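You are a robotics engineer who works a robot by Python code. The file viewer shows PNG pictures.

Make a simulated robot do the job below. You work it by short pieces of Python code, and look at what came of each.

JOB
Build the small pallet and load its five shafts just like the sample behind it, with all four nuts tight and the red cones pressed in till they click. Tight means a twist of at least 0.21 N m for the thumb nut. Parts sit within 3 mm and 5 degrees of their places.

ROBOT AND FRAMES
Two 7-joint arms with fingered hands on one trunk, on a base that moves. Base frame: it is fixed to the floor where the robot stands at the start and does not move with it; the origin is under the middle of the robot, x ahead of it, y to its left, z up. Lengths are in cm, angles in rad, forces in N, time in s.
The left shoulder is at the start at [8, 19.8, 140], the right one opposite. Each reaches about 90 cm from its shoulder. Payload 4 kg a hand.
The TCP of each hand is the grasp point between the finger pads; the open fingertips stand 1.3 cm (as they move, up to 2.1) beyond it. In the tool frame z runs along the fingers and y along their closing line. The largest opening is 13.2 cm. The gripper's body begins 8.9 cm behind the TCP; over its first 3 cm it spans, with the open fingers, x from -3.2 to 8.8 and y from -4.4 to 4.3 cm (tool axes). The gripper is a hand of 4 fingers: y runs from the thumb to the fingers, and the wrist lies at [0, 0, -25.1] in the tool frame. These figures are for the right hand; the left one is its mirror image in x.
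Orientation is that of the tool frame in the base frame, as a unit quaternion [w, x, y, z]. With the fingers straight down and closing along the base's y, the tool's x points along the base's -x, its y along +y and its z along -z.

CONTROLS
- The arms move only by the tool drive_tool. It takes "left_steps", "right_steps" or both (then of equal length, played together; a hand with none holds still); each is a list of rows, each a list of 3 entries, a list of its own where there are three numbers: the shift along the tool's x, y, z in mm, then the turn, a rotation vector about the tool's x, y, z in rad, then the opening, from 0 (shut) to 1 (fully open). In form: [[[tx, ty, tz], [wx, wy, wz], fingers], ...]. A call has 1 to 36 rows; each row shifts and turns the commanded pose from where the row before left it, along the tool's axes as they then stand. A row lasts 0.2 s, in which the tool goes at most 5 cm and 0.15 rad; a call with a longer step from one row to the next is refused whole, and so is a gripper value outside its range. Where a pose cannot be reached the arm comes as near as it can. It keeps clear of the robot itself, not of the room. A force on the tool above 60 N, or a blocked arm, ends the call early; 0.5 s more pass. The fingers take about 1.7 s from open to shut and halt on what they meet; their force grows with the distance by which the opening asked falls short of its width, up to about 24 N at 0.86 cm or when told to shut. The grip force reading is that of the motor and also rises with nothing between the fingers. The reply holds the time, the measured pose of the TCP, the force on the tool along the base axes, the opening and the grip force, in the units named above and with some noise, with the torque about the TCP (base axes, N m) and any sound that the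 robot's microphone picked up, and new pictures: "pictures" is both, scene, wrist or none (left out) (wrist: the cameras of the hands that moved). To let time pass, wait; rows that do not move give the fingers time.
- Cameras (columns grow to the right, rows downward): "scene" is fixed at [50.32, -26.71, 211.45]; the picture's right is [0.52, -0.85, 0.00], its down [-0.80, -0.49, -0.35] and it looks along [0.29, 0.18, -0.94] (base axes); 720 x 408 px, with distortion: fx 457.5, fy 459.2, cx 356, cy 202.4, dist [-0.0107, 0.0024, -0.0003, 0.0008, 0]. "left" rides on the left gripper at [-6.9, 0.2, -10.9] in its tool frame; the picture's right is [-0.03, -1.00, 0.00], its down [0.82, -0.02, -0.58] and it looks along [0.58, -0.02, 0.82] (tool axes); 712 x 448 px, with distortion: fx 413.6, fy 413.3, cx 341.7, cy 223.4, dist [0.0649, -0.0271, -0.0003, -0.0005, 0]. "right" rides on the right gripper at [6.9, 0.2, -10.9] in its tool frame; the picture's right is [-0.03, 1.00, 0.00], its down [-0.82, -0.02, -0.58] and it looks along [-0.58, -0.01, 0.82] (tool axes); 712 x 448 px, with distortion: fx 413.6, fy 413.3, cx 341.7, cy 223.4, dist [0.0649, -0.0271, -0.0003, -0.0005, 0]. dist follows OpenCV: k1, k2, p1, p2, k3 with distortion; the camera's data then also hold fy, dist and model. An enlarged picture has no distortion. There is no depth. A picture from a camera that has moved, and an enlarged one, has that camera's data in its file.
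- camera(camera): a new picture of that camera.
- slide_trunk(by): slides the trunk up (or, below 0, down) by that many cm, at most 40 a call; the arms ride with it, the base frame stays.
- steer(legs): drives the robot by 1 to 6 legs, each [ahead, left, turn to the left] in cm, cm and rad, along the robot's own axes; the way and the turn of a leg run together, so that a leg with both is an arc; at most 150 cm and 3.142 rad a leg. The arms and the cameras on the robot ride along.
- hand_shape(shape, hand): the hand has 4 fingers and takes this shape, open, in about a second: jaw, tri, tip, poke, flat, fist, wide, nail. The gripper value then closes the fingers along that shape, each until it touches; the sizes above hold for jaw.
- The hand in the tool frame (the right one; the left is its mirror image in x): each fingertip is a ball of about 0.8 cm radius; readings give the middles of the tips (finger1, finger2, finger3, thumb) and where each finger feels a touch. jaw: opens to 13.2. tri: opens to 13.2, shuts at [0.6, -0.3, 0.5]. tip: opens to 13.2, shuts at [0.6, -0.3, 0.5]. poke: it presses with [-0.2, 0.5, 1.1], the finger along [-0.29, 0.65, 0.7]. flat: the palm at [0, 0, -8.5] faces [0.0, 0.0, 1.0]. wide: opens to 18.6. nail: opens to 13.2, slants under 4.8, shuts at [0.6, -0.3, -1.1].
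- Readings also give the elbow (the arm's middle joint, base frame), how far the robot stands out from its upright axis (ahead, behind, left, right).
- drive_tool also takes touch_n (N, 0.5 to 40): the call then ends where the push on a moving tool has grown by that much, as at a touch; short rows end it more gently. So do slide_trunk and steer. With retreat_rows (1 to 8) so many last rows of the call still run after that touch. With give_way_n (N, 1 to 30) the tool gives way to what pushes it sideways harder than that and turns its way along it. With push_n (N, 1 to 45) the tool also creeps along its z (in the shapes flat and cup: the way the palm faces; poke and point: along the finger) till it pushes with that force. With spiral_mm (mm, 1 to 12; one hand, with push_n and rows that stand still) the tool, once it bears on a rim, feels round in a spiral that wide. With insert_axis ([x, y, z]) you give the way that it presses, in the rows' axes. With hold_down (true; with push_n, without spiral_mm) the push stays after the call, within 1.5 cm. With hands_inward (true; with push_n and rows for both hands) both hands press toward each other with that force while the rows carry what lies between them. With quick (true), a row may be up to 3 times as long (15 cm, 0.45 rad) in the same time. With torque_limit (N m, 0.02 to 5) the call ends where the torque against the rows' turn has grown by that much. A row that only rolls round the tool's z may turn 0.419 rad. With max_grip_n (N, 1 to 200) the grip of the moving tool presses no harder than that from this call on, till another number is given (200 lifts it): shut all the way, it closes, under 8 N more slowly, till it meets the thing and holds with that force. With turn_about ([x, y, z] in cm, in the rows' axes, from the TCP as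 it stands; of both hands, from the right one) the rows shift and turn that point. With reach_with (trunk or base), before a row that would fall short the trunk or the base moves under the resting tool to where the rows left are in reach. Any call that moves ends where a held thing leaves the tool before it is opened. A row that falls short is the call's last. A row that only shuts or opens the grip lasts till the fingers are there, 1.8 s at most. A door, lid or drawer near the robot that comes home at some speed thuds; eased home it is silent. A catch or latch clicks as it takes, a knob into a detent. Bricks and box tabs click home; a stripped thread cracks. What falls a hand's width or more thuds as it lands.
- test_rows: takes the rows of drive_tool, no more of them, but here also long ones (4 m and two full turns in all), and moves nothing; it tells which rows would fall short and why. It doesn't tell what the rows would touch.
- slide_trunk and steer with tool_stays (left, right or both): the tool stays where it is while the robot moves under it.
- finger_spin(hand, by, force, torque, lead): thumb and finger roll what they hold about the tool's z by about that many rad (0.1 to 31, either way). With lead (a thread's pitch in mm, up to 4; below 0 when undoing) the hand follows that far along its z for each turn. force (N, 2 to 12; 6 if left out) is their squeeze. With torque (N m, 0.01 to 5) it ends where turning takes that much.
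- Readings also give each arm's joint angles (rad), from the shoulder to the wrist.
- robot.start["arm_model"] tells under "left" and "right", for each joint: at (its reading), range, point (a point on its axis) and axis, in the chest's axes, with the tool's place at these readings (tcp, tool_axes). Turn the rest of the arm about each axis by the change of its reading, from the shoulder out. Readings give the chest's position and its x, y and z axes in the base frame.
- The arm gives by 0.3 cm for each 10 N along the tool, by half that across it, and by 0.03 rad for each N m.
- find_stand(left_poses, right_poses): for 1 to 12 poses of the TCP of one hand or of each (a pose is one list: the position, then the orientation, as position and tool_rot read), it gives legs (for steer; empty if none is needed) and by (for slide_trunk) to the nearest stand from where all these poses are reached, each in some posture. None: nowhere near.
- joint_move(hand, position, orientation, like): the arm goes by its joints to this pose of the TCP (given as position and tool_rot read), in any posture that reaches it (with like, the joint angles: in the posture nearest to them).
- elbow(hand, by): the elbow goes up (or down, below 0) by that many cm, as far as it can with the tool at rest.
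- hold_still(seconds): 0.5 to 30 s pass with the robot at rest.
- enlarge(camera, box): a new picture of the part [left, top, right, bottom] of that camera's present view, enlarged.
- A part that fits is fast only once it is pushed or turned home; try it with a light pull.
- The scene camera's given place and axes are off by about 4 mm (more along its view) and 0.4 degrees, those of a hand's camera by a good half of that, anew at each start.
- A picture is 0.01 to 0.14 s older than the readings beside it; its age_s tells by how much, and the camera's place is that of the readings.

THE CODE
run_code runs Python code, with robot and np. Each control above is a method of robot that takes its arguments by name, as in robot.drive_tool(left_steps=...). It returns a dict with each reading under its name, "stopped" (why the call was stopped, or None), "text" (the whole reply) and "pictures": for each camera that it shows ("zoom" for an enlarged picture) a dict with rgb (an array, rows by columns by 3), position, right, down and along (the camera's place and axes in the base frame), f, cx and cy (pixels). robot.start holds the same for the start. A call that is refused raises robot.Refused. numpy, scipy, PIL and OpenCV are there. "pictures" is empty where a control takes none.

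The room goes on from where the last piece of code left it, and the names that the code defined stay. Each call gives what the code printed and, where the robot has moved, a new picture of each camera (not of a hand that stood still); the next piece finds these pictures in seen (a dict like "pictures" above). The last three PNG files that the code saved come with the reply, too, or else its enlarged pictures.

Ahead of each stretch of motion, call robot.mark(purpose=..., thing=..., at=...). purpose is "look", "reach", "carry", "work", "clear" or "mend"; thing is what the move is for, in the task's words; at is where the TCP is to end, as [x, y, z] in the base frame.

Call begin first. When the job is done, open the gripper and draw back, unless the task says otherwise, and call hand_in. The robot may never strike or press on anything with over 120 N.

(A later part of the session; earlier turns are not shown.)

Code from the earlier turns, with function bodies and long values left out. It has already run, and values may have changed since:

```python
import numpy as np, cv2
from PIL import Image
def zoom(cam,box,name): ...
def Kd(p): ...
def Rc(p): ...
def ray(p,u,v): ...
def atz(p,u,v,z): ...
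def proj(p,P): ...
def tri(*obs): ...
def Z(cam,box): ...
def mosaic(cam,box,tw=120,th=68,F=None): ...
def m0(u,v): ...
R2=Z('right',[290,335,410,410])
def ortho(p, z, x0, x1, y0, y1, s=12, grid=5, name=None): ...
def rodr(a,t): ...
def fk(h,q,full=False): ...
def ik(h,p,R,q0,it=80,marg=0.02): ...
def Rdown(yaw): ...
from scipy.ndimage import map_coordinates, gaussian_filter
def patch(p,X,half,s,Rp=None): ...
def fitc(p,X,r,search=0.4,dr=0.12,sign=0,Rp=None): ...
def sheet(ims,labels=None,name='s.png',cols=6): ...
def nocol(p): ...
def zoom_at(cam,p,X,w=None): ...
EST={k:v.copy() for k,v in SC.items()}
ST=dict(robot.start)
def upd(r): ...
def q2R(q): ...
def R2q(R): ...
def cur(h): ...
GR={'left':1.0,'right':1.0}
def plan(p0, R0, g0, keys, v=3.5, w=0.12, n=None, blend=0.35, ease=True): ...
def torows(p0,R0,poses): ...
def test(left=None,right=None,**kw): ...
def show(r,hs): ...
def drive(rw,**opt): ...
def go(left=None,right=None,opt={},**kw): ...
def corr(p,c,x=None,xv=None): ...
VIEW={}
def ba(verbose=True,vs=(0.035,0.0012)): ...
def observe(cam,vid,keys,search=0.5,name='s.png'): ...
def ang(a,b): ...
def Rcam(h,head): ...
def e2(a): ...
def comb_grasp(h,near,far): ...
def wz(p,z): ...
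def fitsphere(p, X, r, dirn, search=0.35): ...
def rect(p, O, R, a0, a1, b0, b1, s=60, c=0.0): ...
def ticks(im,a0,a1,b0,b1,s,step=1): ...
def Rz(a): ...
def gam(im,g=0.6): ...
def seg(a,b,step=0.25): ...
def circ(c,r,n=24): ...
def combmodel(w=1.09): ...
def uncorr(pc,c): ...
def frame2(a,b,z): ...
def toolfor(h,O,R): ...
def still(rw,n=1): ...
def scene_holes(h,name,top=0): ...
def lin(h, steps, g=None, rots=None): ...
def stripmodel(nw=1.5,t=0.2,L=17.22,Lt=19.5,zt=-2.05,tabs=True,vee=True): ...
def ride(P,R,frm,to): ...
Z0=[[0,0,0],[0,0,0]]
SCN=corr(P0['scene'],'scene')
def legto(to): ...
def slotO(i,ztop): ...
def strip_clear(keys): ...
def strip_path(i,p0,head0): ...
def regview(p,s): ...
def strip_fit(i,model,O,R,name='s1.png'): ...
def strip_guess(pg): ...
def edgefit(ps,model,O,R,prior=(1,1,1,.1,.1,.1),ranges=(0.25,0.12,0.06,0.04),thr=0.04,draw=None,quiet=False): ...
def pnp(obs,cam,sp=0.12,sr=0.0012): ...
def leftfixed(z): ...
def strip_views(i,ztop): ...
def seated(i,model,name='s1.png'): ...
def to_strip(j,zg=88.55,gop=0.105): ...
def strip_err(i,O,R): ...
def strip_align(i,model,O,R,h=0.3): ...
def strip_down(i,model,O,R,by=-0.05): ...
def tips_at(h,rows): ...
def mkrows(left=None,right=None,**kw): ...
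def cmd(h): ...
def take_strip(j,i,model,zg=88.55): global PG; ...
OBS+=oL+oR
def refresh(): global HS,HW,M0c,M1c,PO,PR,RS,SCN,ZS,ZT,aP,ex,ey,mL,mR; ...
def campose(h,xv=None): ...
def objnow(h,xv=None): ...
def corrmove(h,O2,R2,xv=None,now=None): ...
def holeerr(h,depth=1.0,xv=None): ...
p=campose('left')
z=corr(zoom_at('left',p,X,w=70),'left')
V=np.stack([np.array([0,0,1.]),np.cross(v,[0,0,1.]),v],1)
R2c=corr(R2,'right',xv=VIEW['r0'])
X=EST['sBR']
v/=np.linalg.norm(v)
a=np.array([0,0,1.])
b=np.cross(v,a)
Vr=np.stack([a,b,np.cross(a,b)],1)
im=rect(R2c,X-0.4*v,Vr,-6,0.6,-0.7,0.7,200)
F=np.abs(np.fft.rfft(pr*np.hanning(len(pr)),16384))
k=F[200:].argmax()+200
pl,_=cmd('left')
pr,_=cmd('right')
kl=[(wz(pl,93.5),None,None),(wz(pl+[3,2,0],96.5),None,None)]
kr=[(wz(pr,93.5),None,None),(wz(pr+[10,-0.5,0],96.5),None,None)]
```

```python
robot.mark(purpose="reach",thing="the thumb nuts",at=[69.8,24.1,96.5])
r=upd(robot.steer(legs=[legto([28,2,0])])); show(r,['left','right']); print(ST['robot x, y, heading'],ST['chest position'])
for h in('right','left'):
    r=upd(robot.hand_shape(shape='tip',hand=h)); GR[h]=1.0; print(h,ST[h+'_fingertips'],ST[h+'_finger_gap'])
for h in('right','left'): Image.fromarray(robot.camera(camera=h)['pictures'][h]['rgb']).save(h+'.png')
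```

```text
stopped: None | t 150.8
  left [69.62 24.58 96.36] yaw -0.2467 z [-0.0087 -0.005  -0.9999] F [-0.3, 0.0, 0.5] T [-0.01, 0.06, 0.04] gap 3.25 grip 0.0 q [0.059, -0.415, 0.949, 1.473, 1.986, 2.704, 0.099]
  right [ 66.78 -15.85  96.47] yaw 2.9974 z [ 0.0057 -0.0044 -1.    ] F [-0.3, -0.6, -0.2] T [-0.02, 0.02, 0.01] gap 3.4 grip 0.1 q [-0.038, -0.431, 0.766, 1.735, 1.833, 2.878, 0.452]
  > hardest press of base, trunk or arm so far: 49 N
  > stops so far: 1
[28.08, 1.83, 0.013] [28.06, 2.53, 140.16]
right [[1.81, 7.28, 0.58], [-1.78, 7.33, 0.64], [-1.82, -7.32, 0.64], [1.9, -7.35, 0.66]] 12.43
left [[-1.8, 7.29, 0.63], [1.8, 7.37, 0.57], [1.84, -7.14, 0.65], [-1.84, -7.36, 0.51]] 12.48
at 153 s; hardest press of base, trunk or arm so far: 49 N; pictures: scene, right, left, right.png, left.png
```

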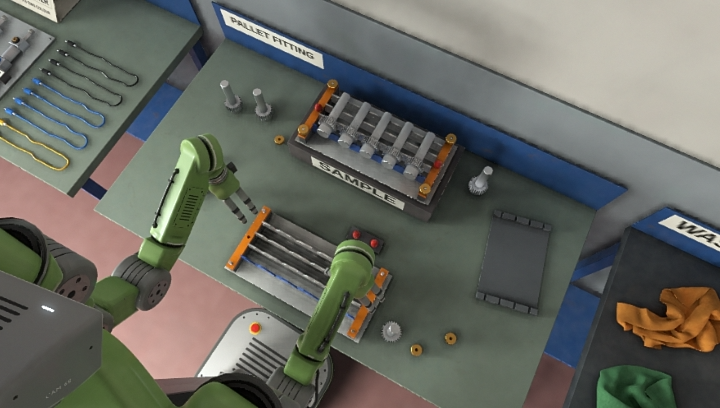

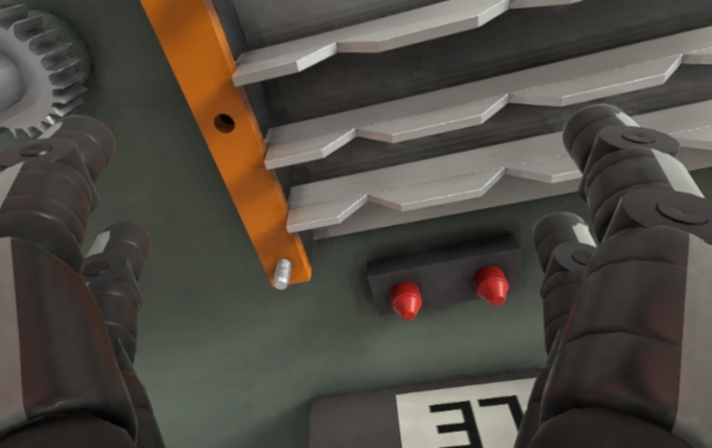

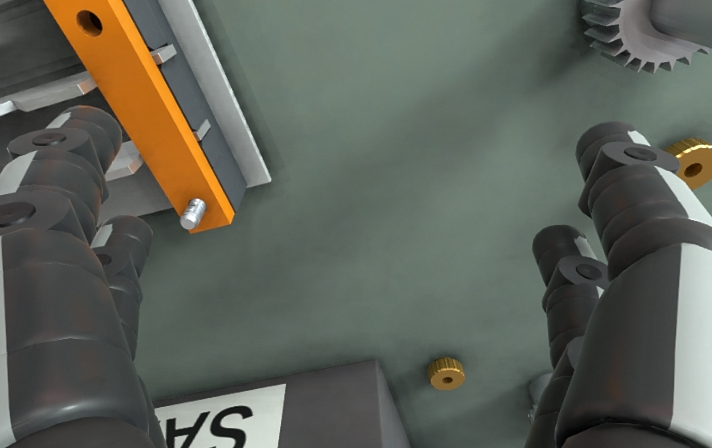

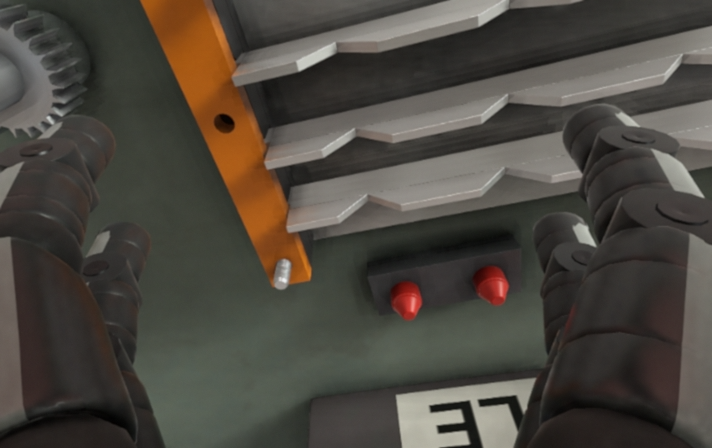

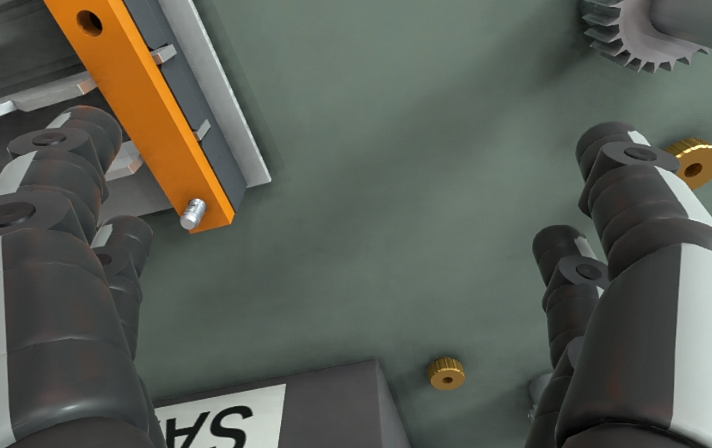

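```python
kl=[([77,32,97],Rcam('left',2.8),0.6),(wz(EST['n3']-1.2*e2(2.6),95),Rcam('left',2.6),0.33)]
kr=[([76,-27,97],Rcam('right',3.0),0.6),([74,-38,96.5],None,0.4),(wz(EST['n2']-1.2*e2(3.0),95),None,0.33)]
test(kl,kr)
r=drive(still(mkrows(kl,kr)))
for h in('right','left'): print(h,ST[h+'_fingertips'],ST[h+'_finger_gap'])
```

```text
12 rows: every row is in reach
left fingertips at the last pose, as now bent (base frame): [[73.2, 35.6, 94.3], [76.3, 33.8, 94.4], [83.8, 46.4, 94.4], [80.9, 48.4, 94.4]]
right fingertips at the last pose, as now bent (base frame): [[70.1, -36.8, 94.5], [73.7, -37.2, 94.4], [71.6, -51.8, 94.5], [67.9, -51.3, 94.5]]
stopped: None | t 155.9
  left [78.36 41.21 94.89] yaw -0.5365 z [ 5.0e-04  1.9e-03 -1.0e+00] F [0.2, -1.4, -0.1] T [0.0, -0.01, 0.0] gap 4.32 grip 0.1 q [0.421, 0.099, 0.73, 1.028, 2.265, 2.353, -0.274]
  right [ 70.78 -44.27  95.06] yaw 2.9994 z [-4.e-03  3.e-04 -1.e+00] F [0.1, -0.3, 0.2] T [0.0, 0.0, -0.01] gap 4.3 grip 0.1 q [0.665, 0.056, 0.579, 1.319, 2.108, 2.564, 0.024]
  > left joints allow a turn about the tool's z of: [2.967, -3.491]
  > right joints allow a turn about the tool's z of: [3.142, -3.316]
  > hardest press of base, trunk or arm so far: 49 N
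  > stops so far: 1
right [[1.85, 2.96, 0.5], [-1.79, 2.98, 0.58], [-1.84, -3.03, 0.53], [1.88, -2.84, 0.55]] 4.3
left [[-1.81, 2.9, 0.5], [1.81, 3.01, 0.63], [1.74, -3.06, 0.42], [-1.8, -2.79, 0.49]] 4.32
at 156 s; hardest press of base, trunk or arm so far: 49 N; pictures: scene, right, left
```

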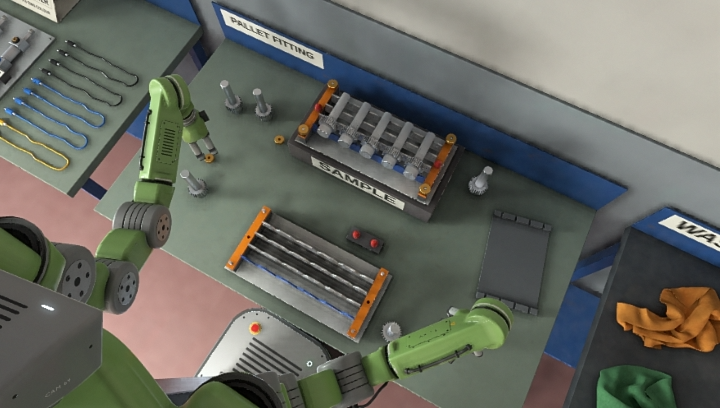

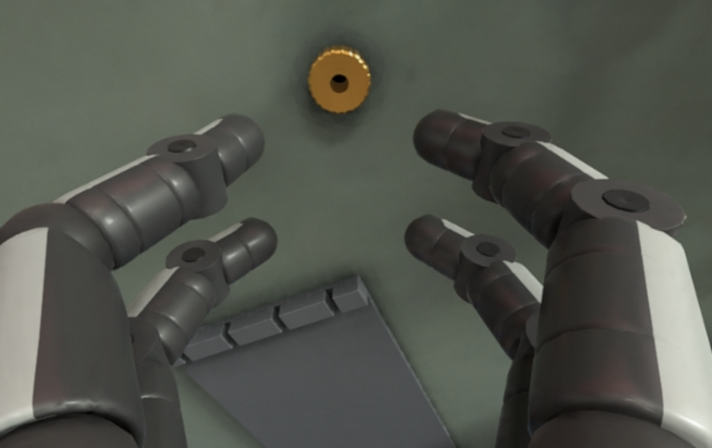

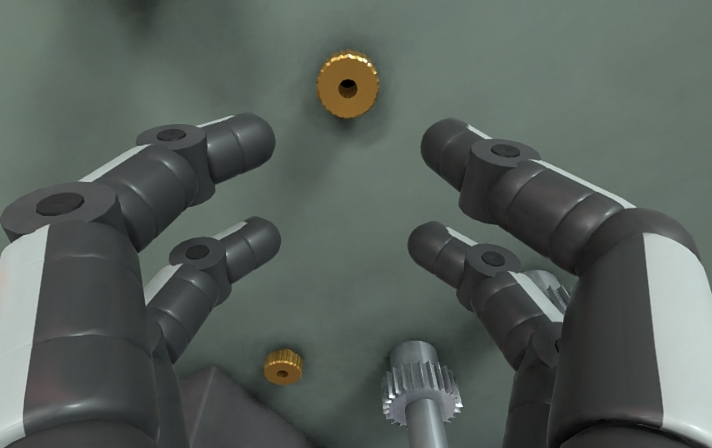

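```python
oL=observe('left','l13',['n3','n4'],search=0.3,name='s1.png')
oR=observe('right','r13',['n2'],search=0.3,name='s2.png')
OBS+=oL+oR
robot.mark(purpose="reach",thing="two thumb nuts",at=[float(x) for x in wz(EST['n3'],86.6)])
kl=[(wz(EST['n3'],90),None,0.25),(wz(EST['n3'],86.6),None,0.22)]; kr=[(wz(EST['n2'],90),None,0.25),(wz(EST['n2'],86.6),None,0.22)]
r=drive(still(mkrows(kl,kr,v=2)))
def nut_in_hand(h,guess,name,r=0.42):
    p=campose(h); P,R=cur(h); z=corr(zoom_at(h,p,P+R@np.array(guess),w=140),h)
    Xc,rr,ov=fitc(z,P+R@np.array(guess),r,search=0.4,dr=0.04,Rp=R@np.diag([1,-1,-1.])); Image.fromarray(np.hstack([gam(z['rgb'],0.8),cv2.resize(ov,(449,449))])).save(name)
    q=R.T@(Xc-P); print(h,'hole in tool',q.round(3),'r',round(rr,3),'world',Xc.round(2)); return q
for h in('left','right'): nut_in_hand(h,[0,0,cur(h)[0][2]-EST['n3'][2]],h+'.png')
```

```text
n3 [77.57 41.72 86.67] [ 0.04 -0.01  0.  ] 0.429
n4 [93.73 27.29 86.67] [ 0.03 -0.03  0.  ] 0.43
n2 [ 69.68 -44.25  86.67] [ 0.01 -0.15  0.  ] 0.428
stopped: None | t 157.9
  left [77.42 41.67 86.61] yaw -0.5365 z [ 5.0e-04  1.9e-03 -1.0e+00] F [-0.4, -0.1, -0.2] T [-0.03, 0.02, 0.02] gap 2.85 grip 0.0 q [0.44, 0.143, 0.506, 1.014, 2.457, 2.042, -0.101]
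  right [ 69.64 -44.05  86.55] yaw 2.9994 z [-4.e-03  3.e-04 -1.e+00] F [-0.2, -0.1, 0.7] T [-0.01, -0.01, 0.04] gap 2.92 grip 0.2 q [0.674, 0.096, 0.332, 1.323, 2.374, 2.187, 0.281]
  > left joints allow a turn about the tool's z of: [2.967, -3.142]
  > right joints allow a turn about the tool's z of: [2.618, -3.316]
  > hardest press of base, trunk or arm so far: 49 N
  > stops so far: 1
left hole in tool [ 0.092 -0.126 -0.055] r 0.434 world [77.56 41.73 86.67]
right hole in tool [-0.132 -0.085 -0.115] r 0.432 world [ 69.76 -44.15  86.66]
at 158 s; hardest press of base, trunk or arm so far: 49 N; pictures: scene, right, left, s2.png, left.png, right.png
```

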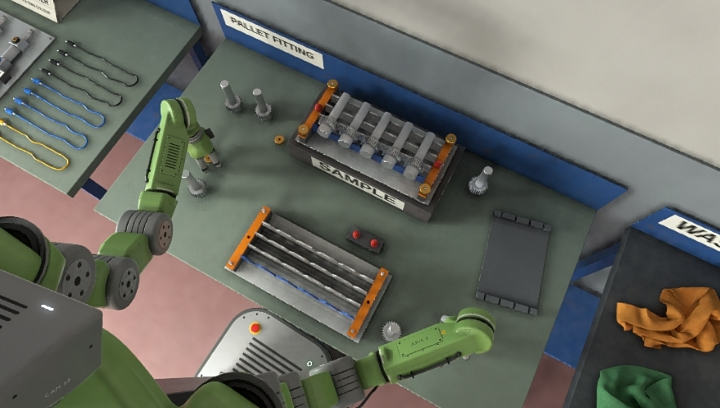

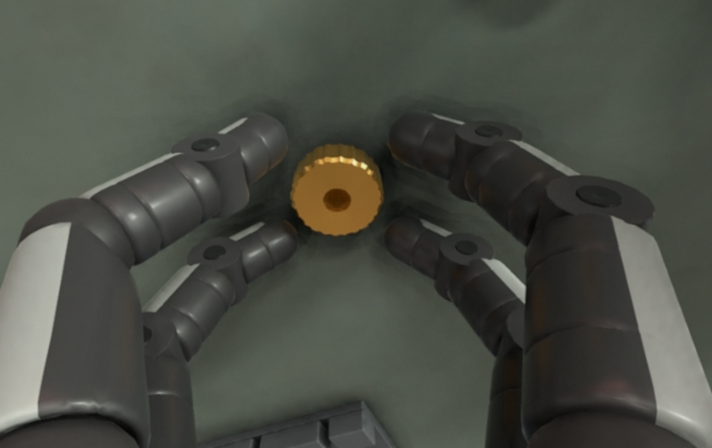

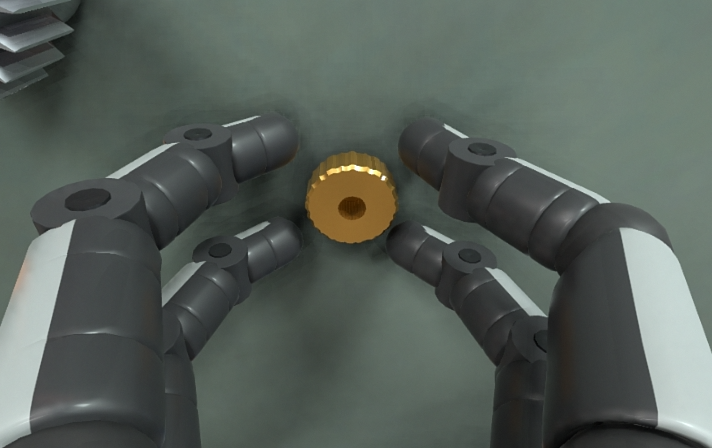

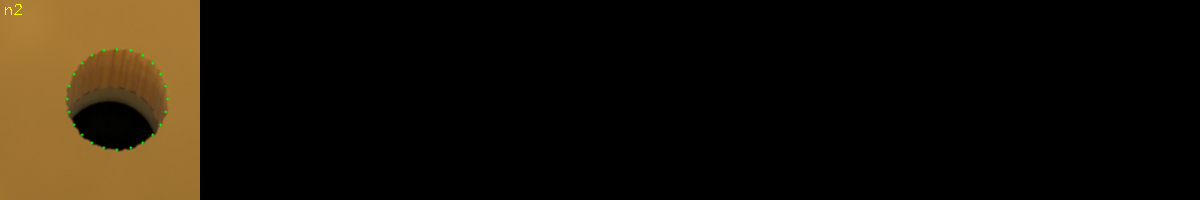

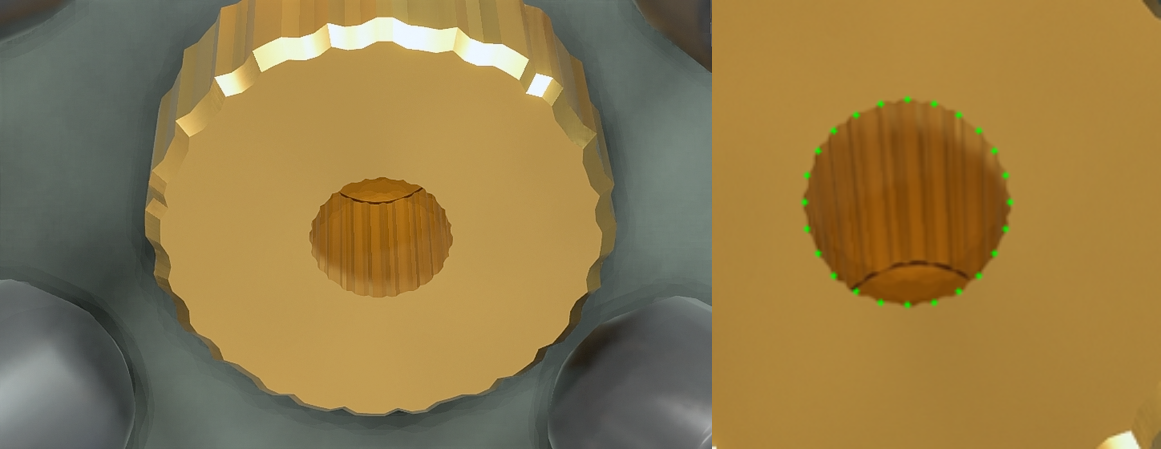

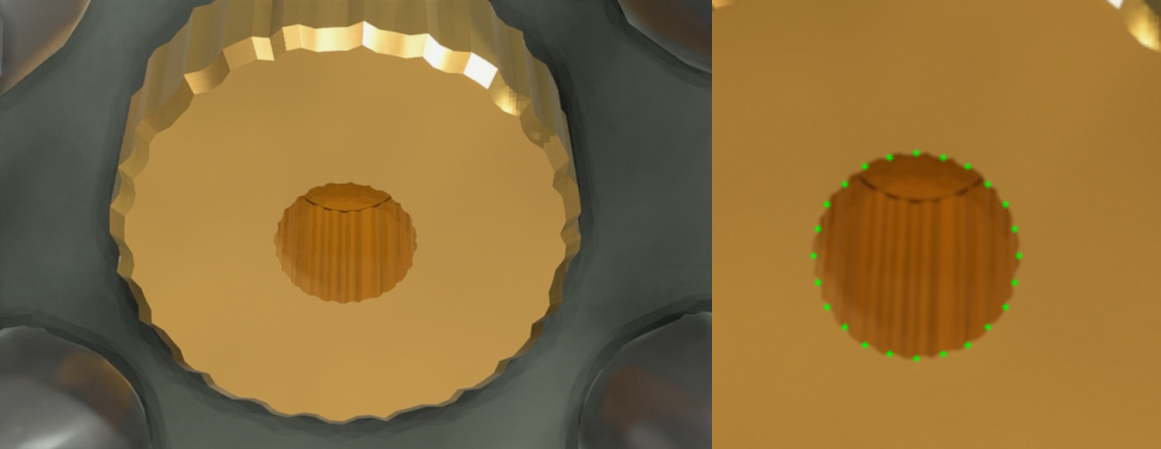

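```python
r=drive({'left_steps':[[[0.7,-0.7,0],[0,0,0],0.22],Z0+[0.0]],'right_steps':[[[-1.0,-0.5,0],[0,0,0],0.22],Z0+[0.0]]})
for h in('left','right'):
    print(ST[h+'_fingertips']); nut_in_hand(h,[0,0,cur(h)[0][2]-EST['n3'][2]],h+'.png')
```

```text
stopped: None | t 159.5
  left [77.61 41.77 86.5 ] yaw -0.5365 z [ 5.0e-04  1.9e-03 -1.0e+00] F [-0.7, 0.3, -0.3] T [0.04, 0.0, 0.01] gap 0.0 grip 23.8 q [0.442, 0.148, 0.504, 1.011, 2.457, 2.04, -0.101]
  right [ 70.04 -44.12  86.48] yaw 2.9994 z [-0.0058  0.0024 -1.    ] F [-0.6, 0.4, -0.1] T [0.01, 0.0, -0.01] gap 0.17 grip 16.6 q [0.674, 0.101, 0.33, 1.318, 2.375, 2.182, 0.284]
  > left_touch: [[-1.47, 0.28, 0.33], [1.28, 0.05, 0.32], [1.38, -0.42, 0.37], [-1.58, -0.17, 0.39]]
  > right_touch: [-, [-1.62, 0.09, 0.27], [-1.53, -0.32, 0.28], -]
  > left joints allow a turn about the tool's z of: [2.967, -3.142]
  > right joints allow a turn about the tool's z of: [2.618, -3.316]
  > hardest press of base, trunk or arm so far: 49 N
  > stops so far: 1
[[-1.83, 0.61, 0.46], [1.8, 0.29, 0.34], [1.82, -0.68, 0.37], [-1.91, -0.48, 0.37]]
left hole in tool [ 0.099  0.08  -0.165] r 0.434 world [77.65 41.65 86.66]
[[1.73, 0.28, 0.17], [-1.82, 0.4, 0.33], [-1.79, -0.65, 0.33], [1.97, -0.33, 0.14]]
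right hole in tool [ 0.043 -0.354 -0.185] r 0.427 world [ 69.95 -44.47  86.66]
at 159 s; hardest press of base, trunk or arm so far: 49 N; pictures: scene, right, left, left.png, right.png
```

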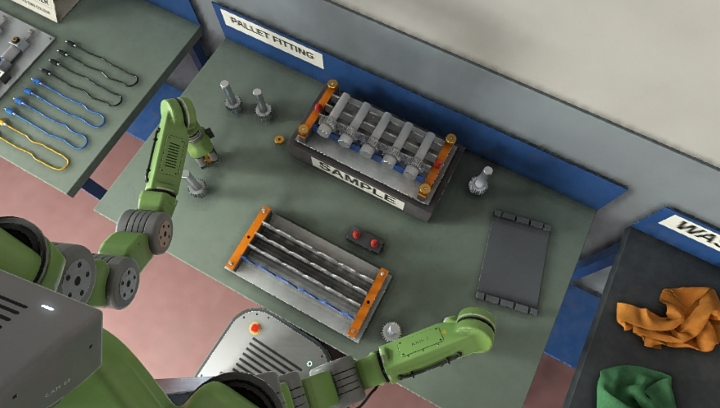

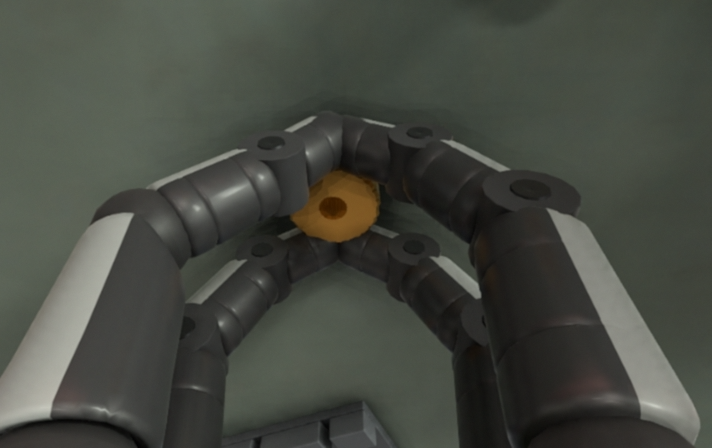

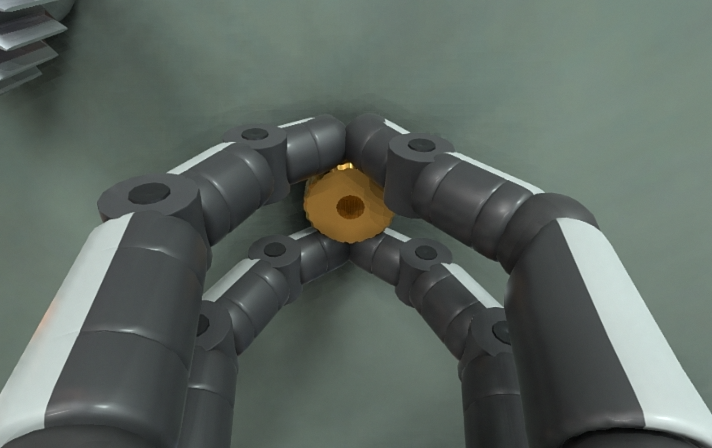

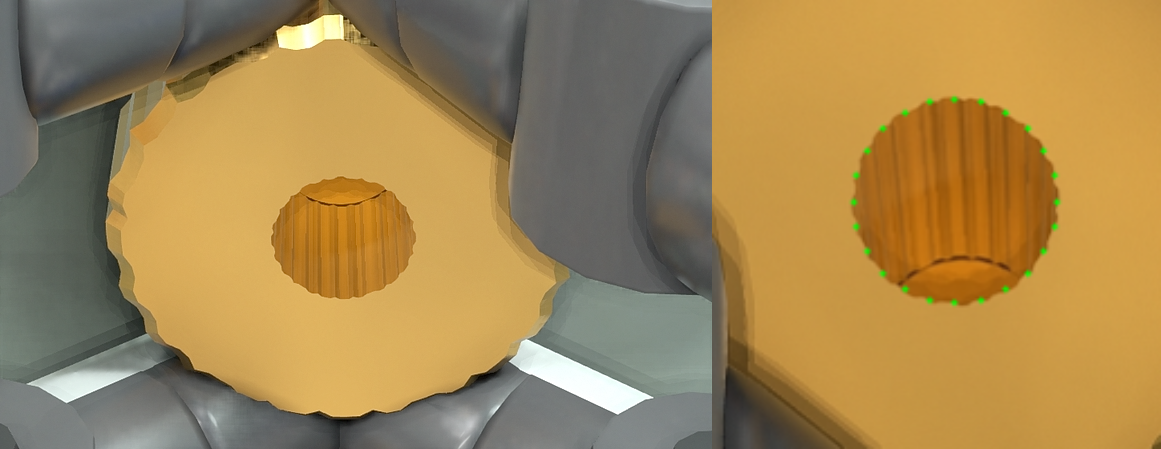

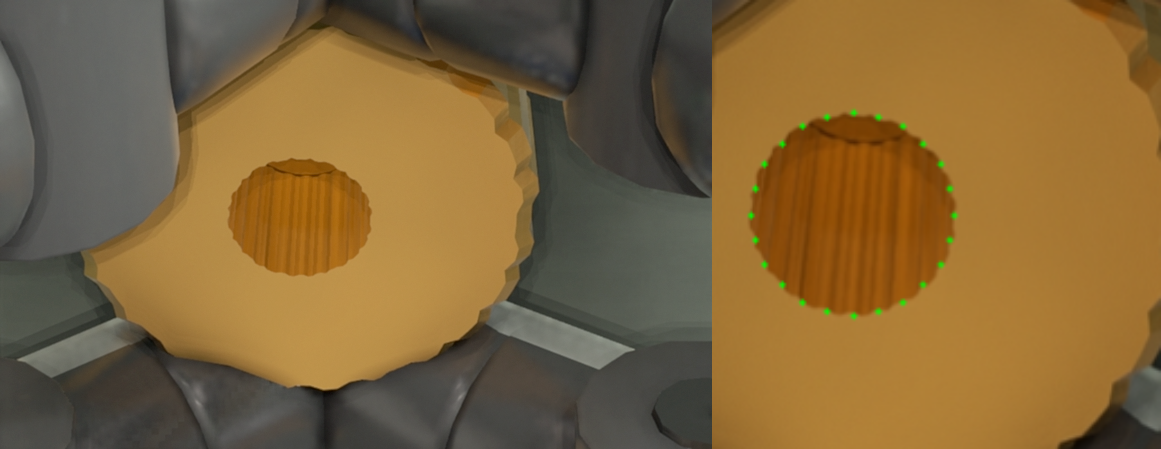

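```python
r=upd(robot.hold_still(seconds=0.5)); show(r,['left','right'])
NM=np.vstack([circ([0,0,0],0.43,32),circ([0,0,0],1.385,60)])
for h in('left','right'):
    print(ST[h+'_fingertips'])
    z=corr(Z(h,[260,130,420,270]),h); Image.fromarray(gam(z['rgb'],0.7)).save(h+'.png')
z=zoom_at('scene',SCN,EST['n3']); Image.fromarray(z['rgb']).save('s1.png')
```

```text
stopped: None | t 160.0
  left [77.6  41.78 86.53] yaw -0.5365 z [ 5.0e-04  1.9e-03 -1.0e+00] F [-0.6, -0.3, -0.8] T [0.01, 0.03, 0.0] gap 0.0 grip 23.5 q [0.442, 0.147, 0.506, 1.011, 2.457, 2.04, -0.101]
  right [ 70.02 -44.13  86.52] yaw 2.9994 z [-4.e-03  3.e-04 -1.e+00] F [-0.4, 0.5, -0.7] T [-0.02, -0.01, 0.01] gap 0.02 grip 17.0 q [0.674, 0.101, 0.33, 1.319, 2.375, 2.183, 0.283]
  > left_mean force: [-0.58, -0.24, 0.1]
  > right_mean force: [-0.15, -0.11, 0.24]
  > right_touch: [[1.57, 0.15, 0.41], [-1.6, -0.01, 0.27], -, -]
  > hardest press of base, trunk or arm so far: 49 N
  > stops so far: 1
[[-1.8, 0.48, 0.29], [1.84, -0.04, 0.17], [1.82, -0.68, 0.37], [-1.94, -0.18, 0.27]]
[[1.85, 0.52, 0.31], [-1.78, 0.11, 0.21], [-1.76, -0.46, 0.42], [2.0, -0.17, 0.25]]
at 160 s; hardest press of base, trunk or arm so far: 49 N; pictures: scene, left.png, right.png, s1.png
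```

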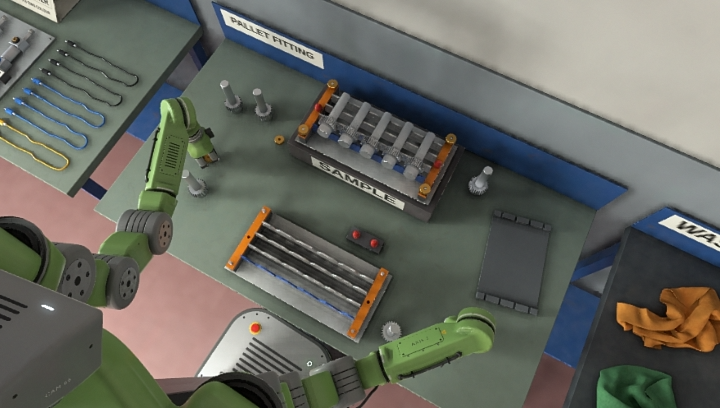

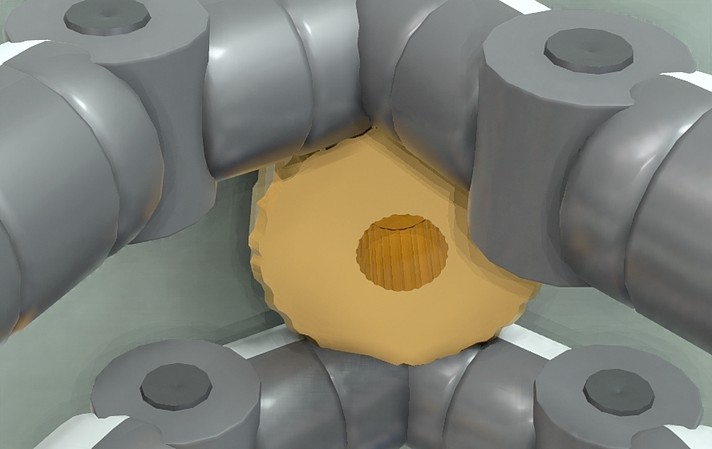

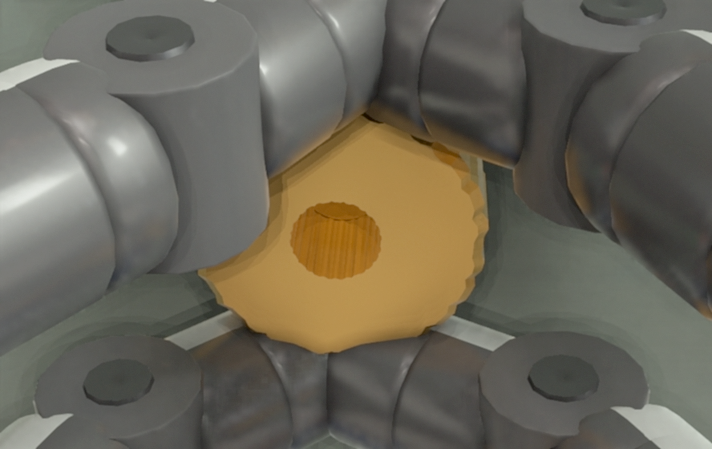

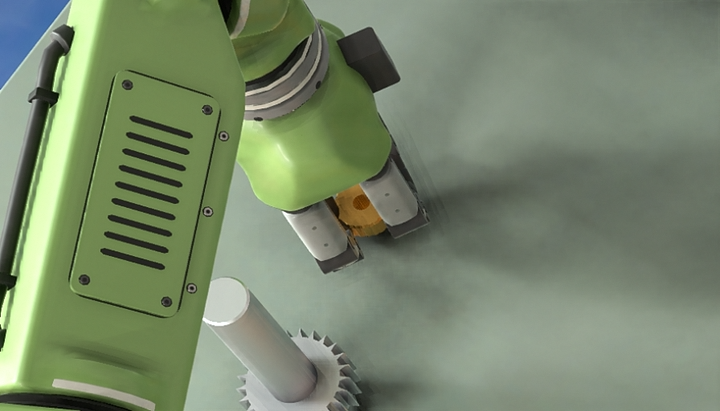

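```python
robot.mark(purpose="mend",thing="grip on the two thumb nuts",at=[float(x) for x in wz(EST['n3']-1.8*e2(2.6),86.6)])
r=drive({'left_steps':[Z0+[0.31],[[9,-2,-0.3],[0,0,0],0.31],[[9.5,0,0],[0,0,0],0.31],Z0+[0.31]],'right_steps':[Z0+[0.31],[[-9,-3,-0.3],[0,0,0],0.31],[[-9,0,0],[0,0,0],0.31],Z0+[0.31]]})
qL=nut_in_hand('left',[-1.8,0,cur('left')[0][2]-EST['n3'][2]],'left.png'); qR=nut_in_hand('right',[1.8,0,cur('right')[0][2]-EST['n3'][2]],'right.png')
print(ST['left_fingertips'],ST['right_fingertips'])
```

```text
stopped: None | t 161.9
  left [79.26 40.85 86.64] yaw -0.5448 z [ 5.0e-04  1.9e-03 -1.0e+00] F [0.0, 0.9, 0.8] T [-0.01, -0.03, -0.01] gap 4.04 grip 0.1 q [0.407, 0.208, 0.475, 0.965, 2.471, 2.018, -0.063]
  right [ 71.53 -44.74  86.84] yaw 2.9994 z [-4.e-03  3.e-04 -1.e+00] F [0.8, 0.4, 0.1] T [0.02, 0.01, 0.02] gap 4.21 grip 0.1 q [0.66, 0.166, 0.309, 1.262, 2.389, 2.161, 0.311]
  > right_touch: [[1.29, 2.69, 0.54], [-1.29, 2.88, 0.62], -, -]
  > left joints allow a turn about the tool's z of: [2.967, -2.967]
  > right joints allow a turn about the tool's z of: [2.618, -3.316]
  > hardest press of base, trunk or arm so far: 49 N
  > stops so far: 1
left hole in tool [-1.987  0.046 -0.025] r 0.43 world [77.54 41.84 86.67]
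right hole in tool [2.01  0.01  0.175] r 0.442 world [ 69.54 -44.45  86.67]
[[-1.76, 2.83, 0.45], [1.78, 2.86, 0.42], [1.75, -2.87, 0.39], [-1.79, -2.75, 0.54]] [[1.77, 2.67, 0.48], [-1.78, 3.11, 0.6], [-1.83, -2.98, 0.54], [1.87, -2.93, 0.49]]
at 163 s; hardest press of base, trunk or arm so far: 49 N; pictures: scene, right, left, left.png, right.png
```

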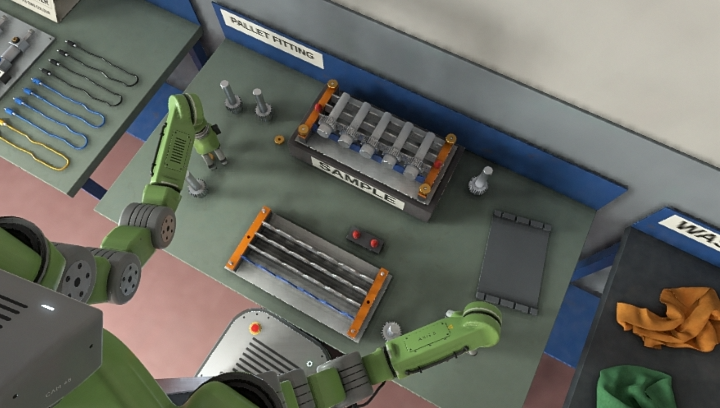

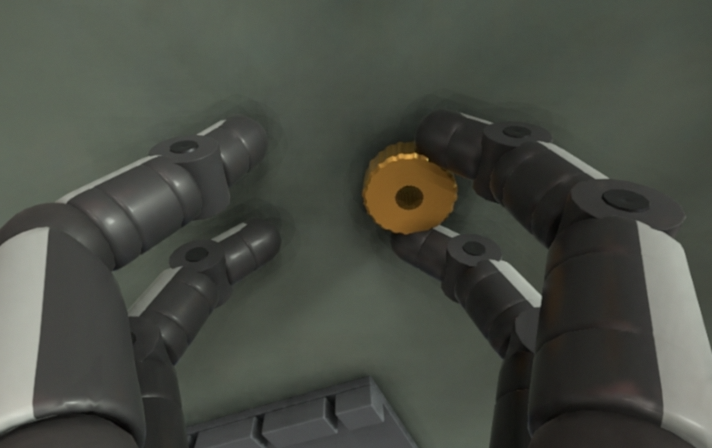

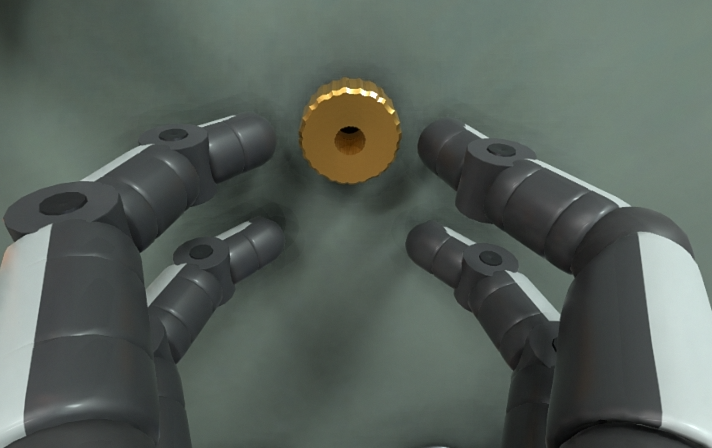

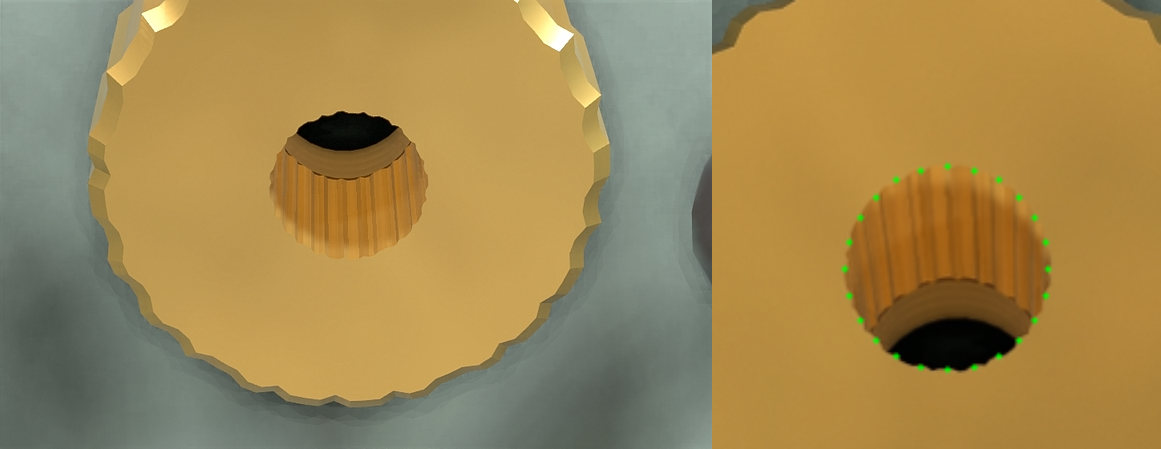

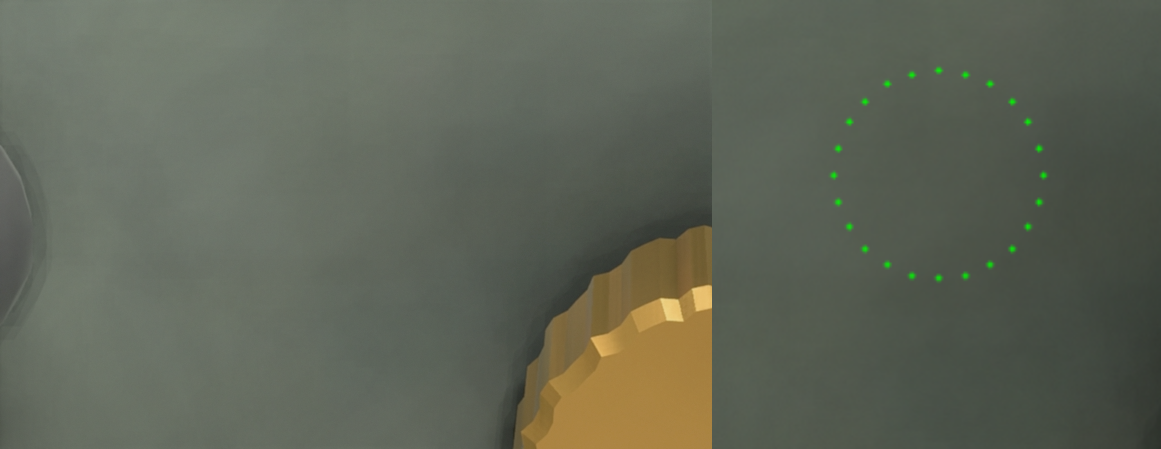

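```python
r=upd(robot.hold_still(seconds=0.5)); show(r,['right']); print(ST['right_fingertips'])
z=corr(Z('right',[320,110,520,280]),'right'); Image.fromarray(gam(z['rgb'],0.7)).save('right.png')
P,R=cur('right')
for zz in(-0.4,-0.1,0.2):
    Xc,rr,ov=fitc(z,P+R@[0.3,2.1,zz],0.43,search=0.5,dr=0.05,Rp=R@np.diag([1,-1,-1.])); print((R.T@(Xc-P)).round(2),round(rr,3))
O,Rn=edgefit([z],NM,Xc,R@np.diag([1,-1,-1.]),prior=(.5,.5,.5,.2,.2,.01),ranges=(0.2,0.1,0.05),draw='s1.png'); print(R.T@(O-P),O,Rn[:,2])
```

```text
stopped: None | t 163.2
  right [ 71.55 -44.77  86.8 ] yaw 2.9994 z [-4.e-03  3.e-04 -1.e+00] F [-0.1, 0.1, -0.9] T [-0.03, 0.0, -0.02] gap 4.17 grip 0.1 q [0.66, 0.166, 0.309, 1.262, 2.389, 2.159, 0.311]
  > left_mean force: [0.28, 0.01, 0.04]
  > right_mean force: [-0.34, -0.39, -0.68]
  > right_touch: [[1.36, 2.73, 0.58], [-1.28, 2.69, 0.47], -, -]
  > hardest press of base, trunk or arm so far: 49 N
  > stops so far: 1
[[1.73, 2.98, 0.62], [-1.89, 2.81, 0.52], [-1.83, -2.98, 0.54], [1.87, -2.93, 0.49]]
[ 0.12  2.38 -0.4 ] 0.41
[-0.07  2.43 -0.1 ] 0.421
[-0.26  2.49  0.2 ] 0.433
edgefit n 91 med 0.0124 dx [0.246 0.079 0.391] [-0.0924 -0.112   0.    ]
[-0.01414661  2.40908275 -0.19073284] [ 71.90615154 -42.38728753  86.98999001] [ 0.10136719 -0.10728733  0.98904708]
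at 164 s; hardest press of base, trunk or arm so far: 49 N; pictures: scene, right.png, s1.png
```

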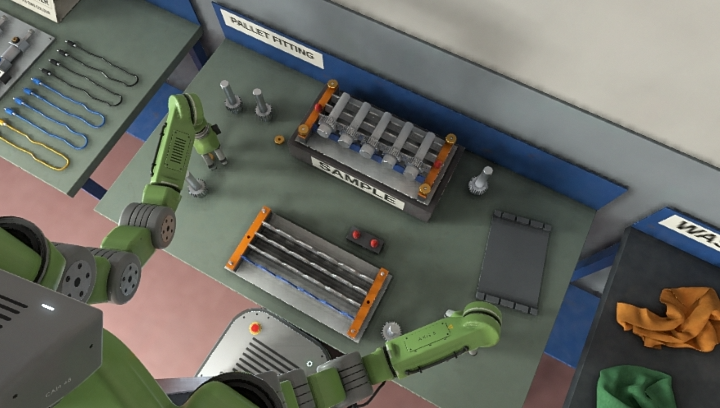

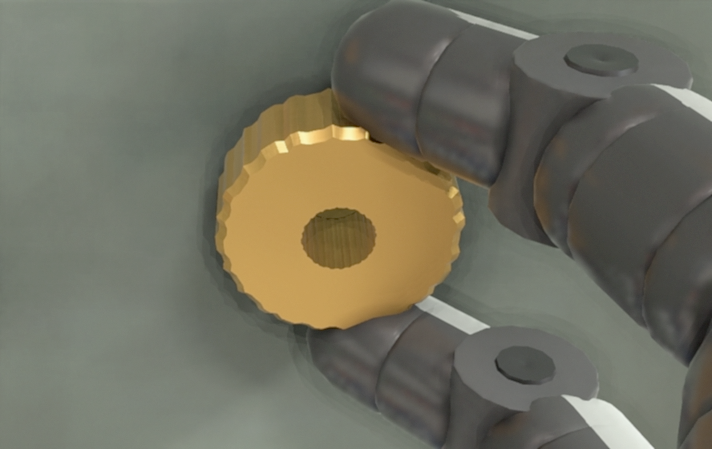

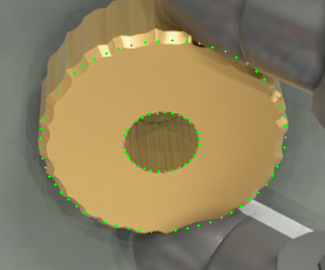

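```python
print(cmd('right')[0])
g=0.31
r=drive({'right_steps':[[[0,0,1.5],[0,0,0],g],[[0,1,1.2],[0,0,0],g],[[0,2,0.8],[0,0,0],g],[[0,4,0],[0,0,0],g],[[0,6,0],[0,0,0],g],[[0,6,0],[0,0,0],g],Z0+[g]]}); print(ST['right_fingertips'])
```

```text
[ 71.47451155 -44.69125292  86.61751057]
stopped: None | t 165.7
  right [ 71.69 -42.93  86.4 ] yaw 2.9994 z [-2.e-03  1.e-04 -1.e+00] F [-0.2, -2.5, 3.7] T [0.1, 0.0, -0.01] gap 4.17 grip 0.0 q [0.627, 0.134, 0.312, 1.292, 2.389, 2.162, 0.344]
  > right_touch: [[1.45, 2.86, 0.65], [-1.28, 2.54, 0.43], -, -]
  > right joints allow a turn about the tool's z of: [2.618, -3.491]
  > hardest press of base, trunk or arm so far: 49 N
  > stops so far: 1
[[1.8, 2.93, 0.55], [-1.81, 2.66, 0.52], [-1.83, -2.98, 0.54], [1.8, -2.7, 0.49]]
at 166 s; hardest press of base, trunk or arm so far: 49 N; pictures: scene, right
```

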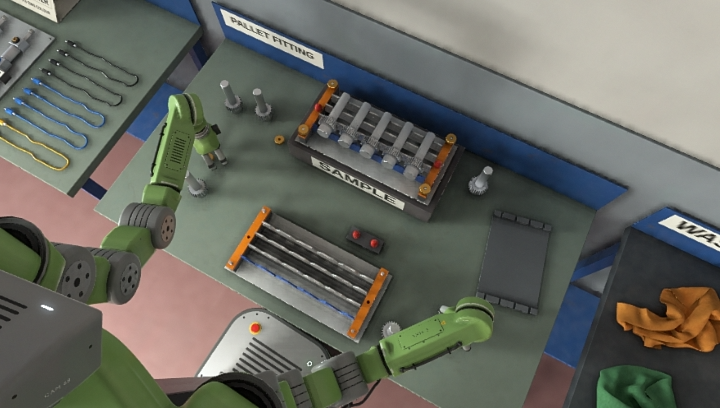

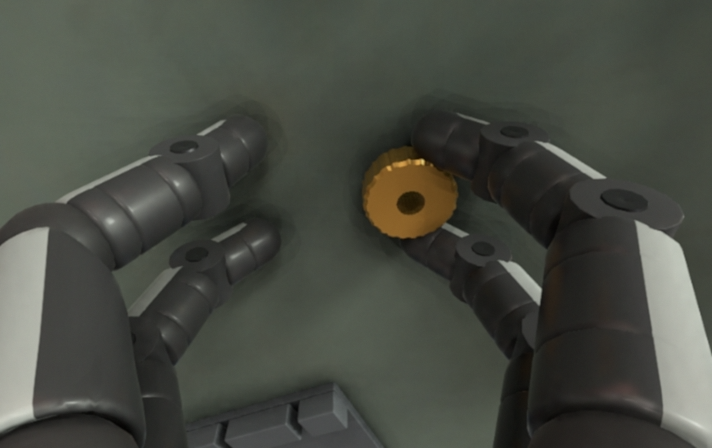

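```python
robot.mark(purpose="reach",thing="left thumb nut",at=[79.1,40.9,86.6])
r=drive({'left_steps':[[[-1.8,0.3,0],[0,0,0],0.31],Z0+[0.0]],'right_steps':[[[0,0,-1.5],[0,0,0],0.31],Z0+[0.31]]})
print(ST['left_fingertips']); qL=nut_in_hand('left',[-1.8,0,cur('left')[0][2]-EST['n3'][2]],'left.png')
```

```text
stopped: None | t 167.4
  left [79.04 40.92 86.68] yaw -0.5448 z [ 5.0e-04  1.9e-03 -1.0e+00] F [-0.6, -0.5, 0.5] T [0.0, -0.02, 0.02] gap 2.16 grip 0.0 q [0.41, 0.197, 0.478, 0.974, 2.468, 2.023, -0.068]
  right [ 71.7  -42.94  86.42] yaw 2.9994 z [-4.e-03  3.e-04 -1.e+00] F [1.1, 0.8, 0.8] T [0.04, -0.04, 0.0] gap 4.17 grip 0.2 q [0.625, 0.131, 0.314, 1.295, 2.388, 2.166, 0.342]
  > left_touch: [[-1.85, 1.55, 0.48], -, -, [-1.76, -1.34, 0.41]]
  > right_touch: [[1.28, 2.75, 0.49], [-1.42, 2.79, 0.69], -, -]
  > left joints allow a turn about the tool's z of: [2.967, -3.142]
  > right joints allow a turn about the tool's z of: [2.618, -3.491]
  > hardest press of base, trunk or arm so far: 49 N
  > stops so far: 1
[[-1.81, 2.28, 0.53], [1.77, 1.22, 0.53], [1.86, -1.24, 0.57], [-1.9, -2.17, 0.52]]
left hole in tool [-1.764  0.21   0.015] r 0.43 world [77.42 41.65 86.67]
at 167 s; hardest press of base, trunk or arm so far: 49 N; pictures: scene, left, left.png
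```

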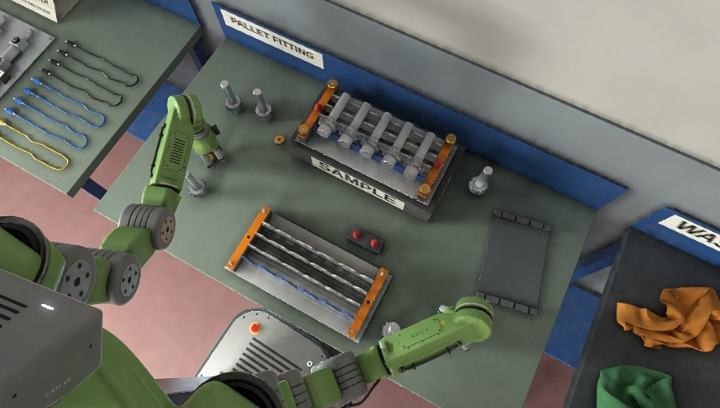

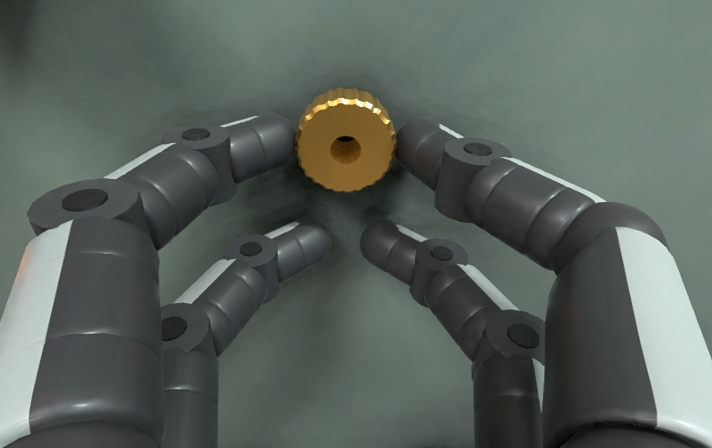

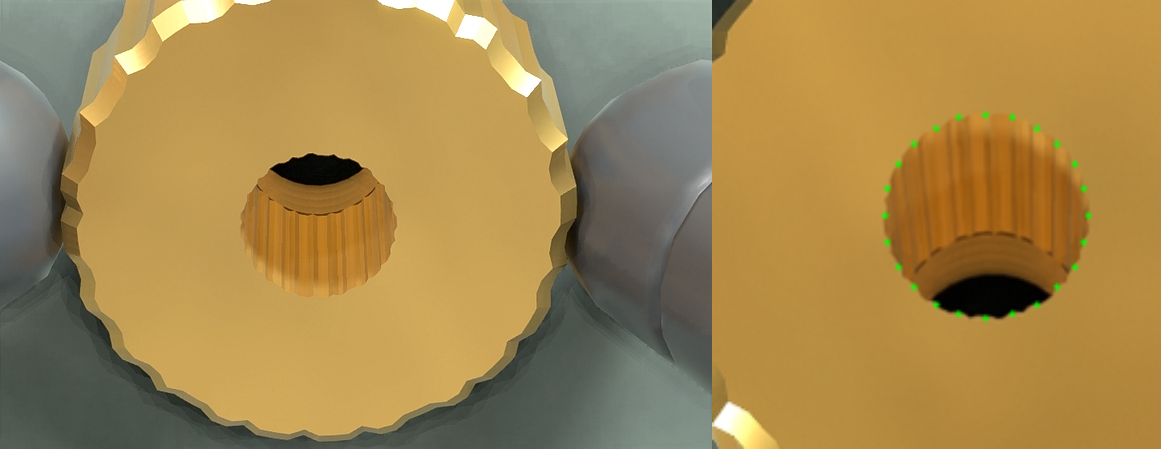

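```python
r=drive({'left_steps':[Z0+[0.0]]*4})
print(ST['left_fingertips'],ST['right_fingertips']); qL=nut_in_hand('left',[-1.8,0,cur('left')[0][2]-EST['n3'][2]],'left.png')
```

```text
stopped: None | t 168.4
  left [79.05 40.93 86.68] yaw -0.5448 z [ 5.0e-04  1.9e-03 -1.0e+00] F [-0.4, -0.7, 0.5] T [-0.01, -0.02, -0.02] gap 1.69 grip 24.3 q [0.41, 0.197, 0.478, 0.974, 2.47, 2.021, -0.068]
  > left_mean force: [-0.2, 0.1, 0.11]
  > left_touch: [[-1.8, 1.38, 0.41], -, -, [-1.82, -1.4, 0.39]]
  > right_mean force: [0.33, 0.71, 1.66]
  > right_touch: [[1.27, 2.71, 0.5], [-1.44, 2.75, 0.69], -, -]
  > left joints allow a turn about the tool's z of: [2.967, -3.142]
  > hardest press of base, trunk or arm so far: 49 N
  > stops so far: 1
[[-1.84, 1.88, 0.32], [1.88, 0.37, 0.4], [1.84, -0.51, 0.36], [-1.77, -1.9, 0.41]] [[1.83, 2.95, 0.43], [-1.8, 2.77, 0.5], [-1.83, -2.98, 0.54], [1.73, -2.93, 0.46]]
left hole in tool [-1.734  0.146  0.015] r 0.432 world [77.49 41.7  86.67]
at 168 s; hardest press of base, trunk or arm so far: 49 N; pictures: scene, left, left.png
```

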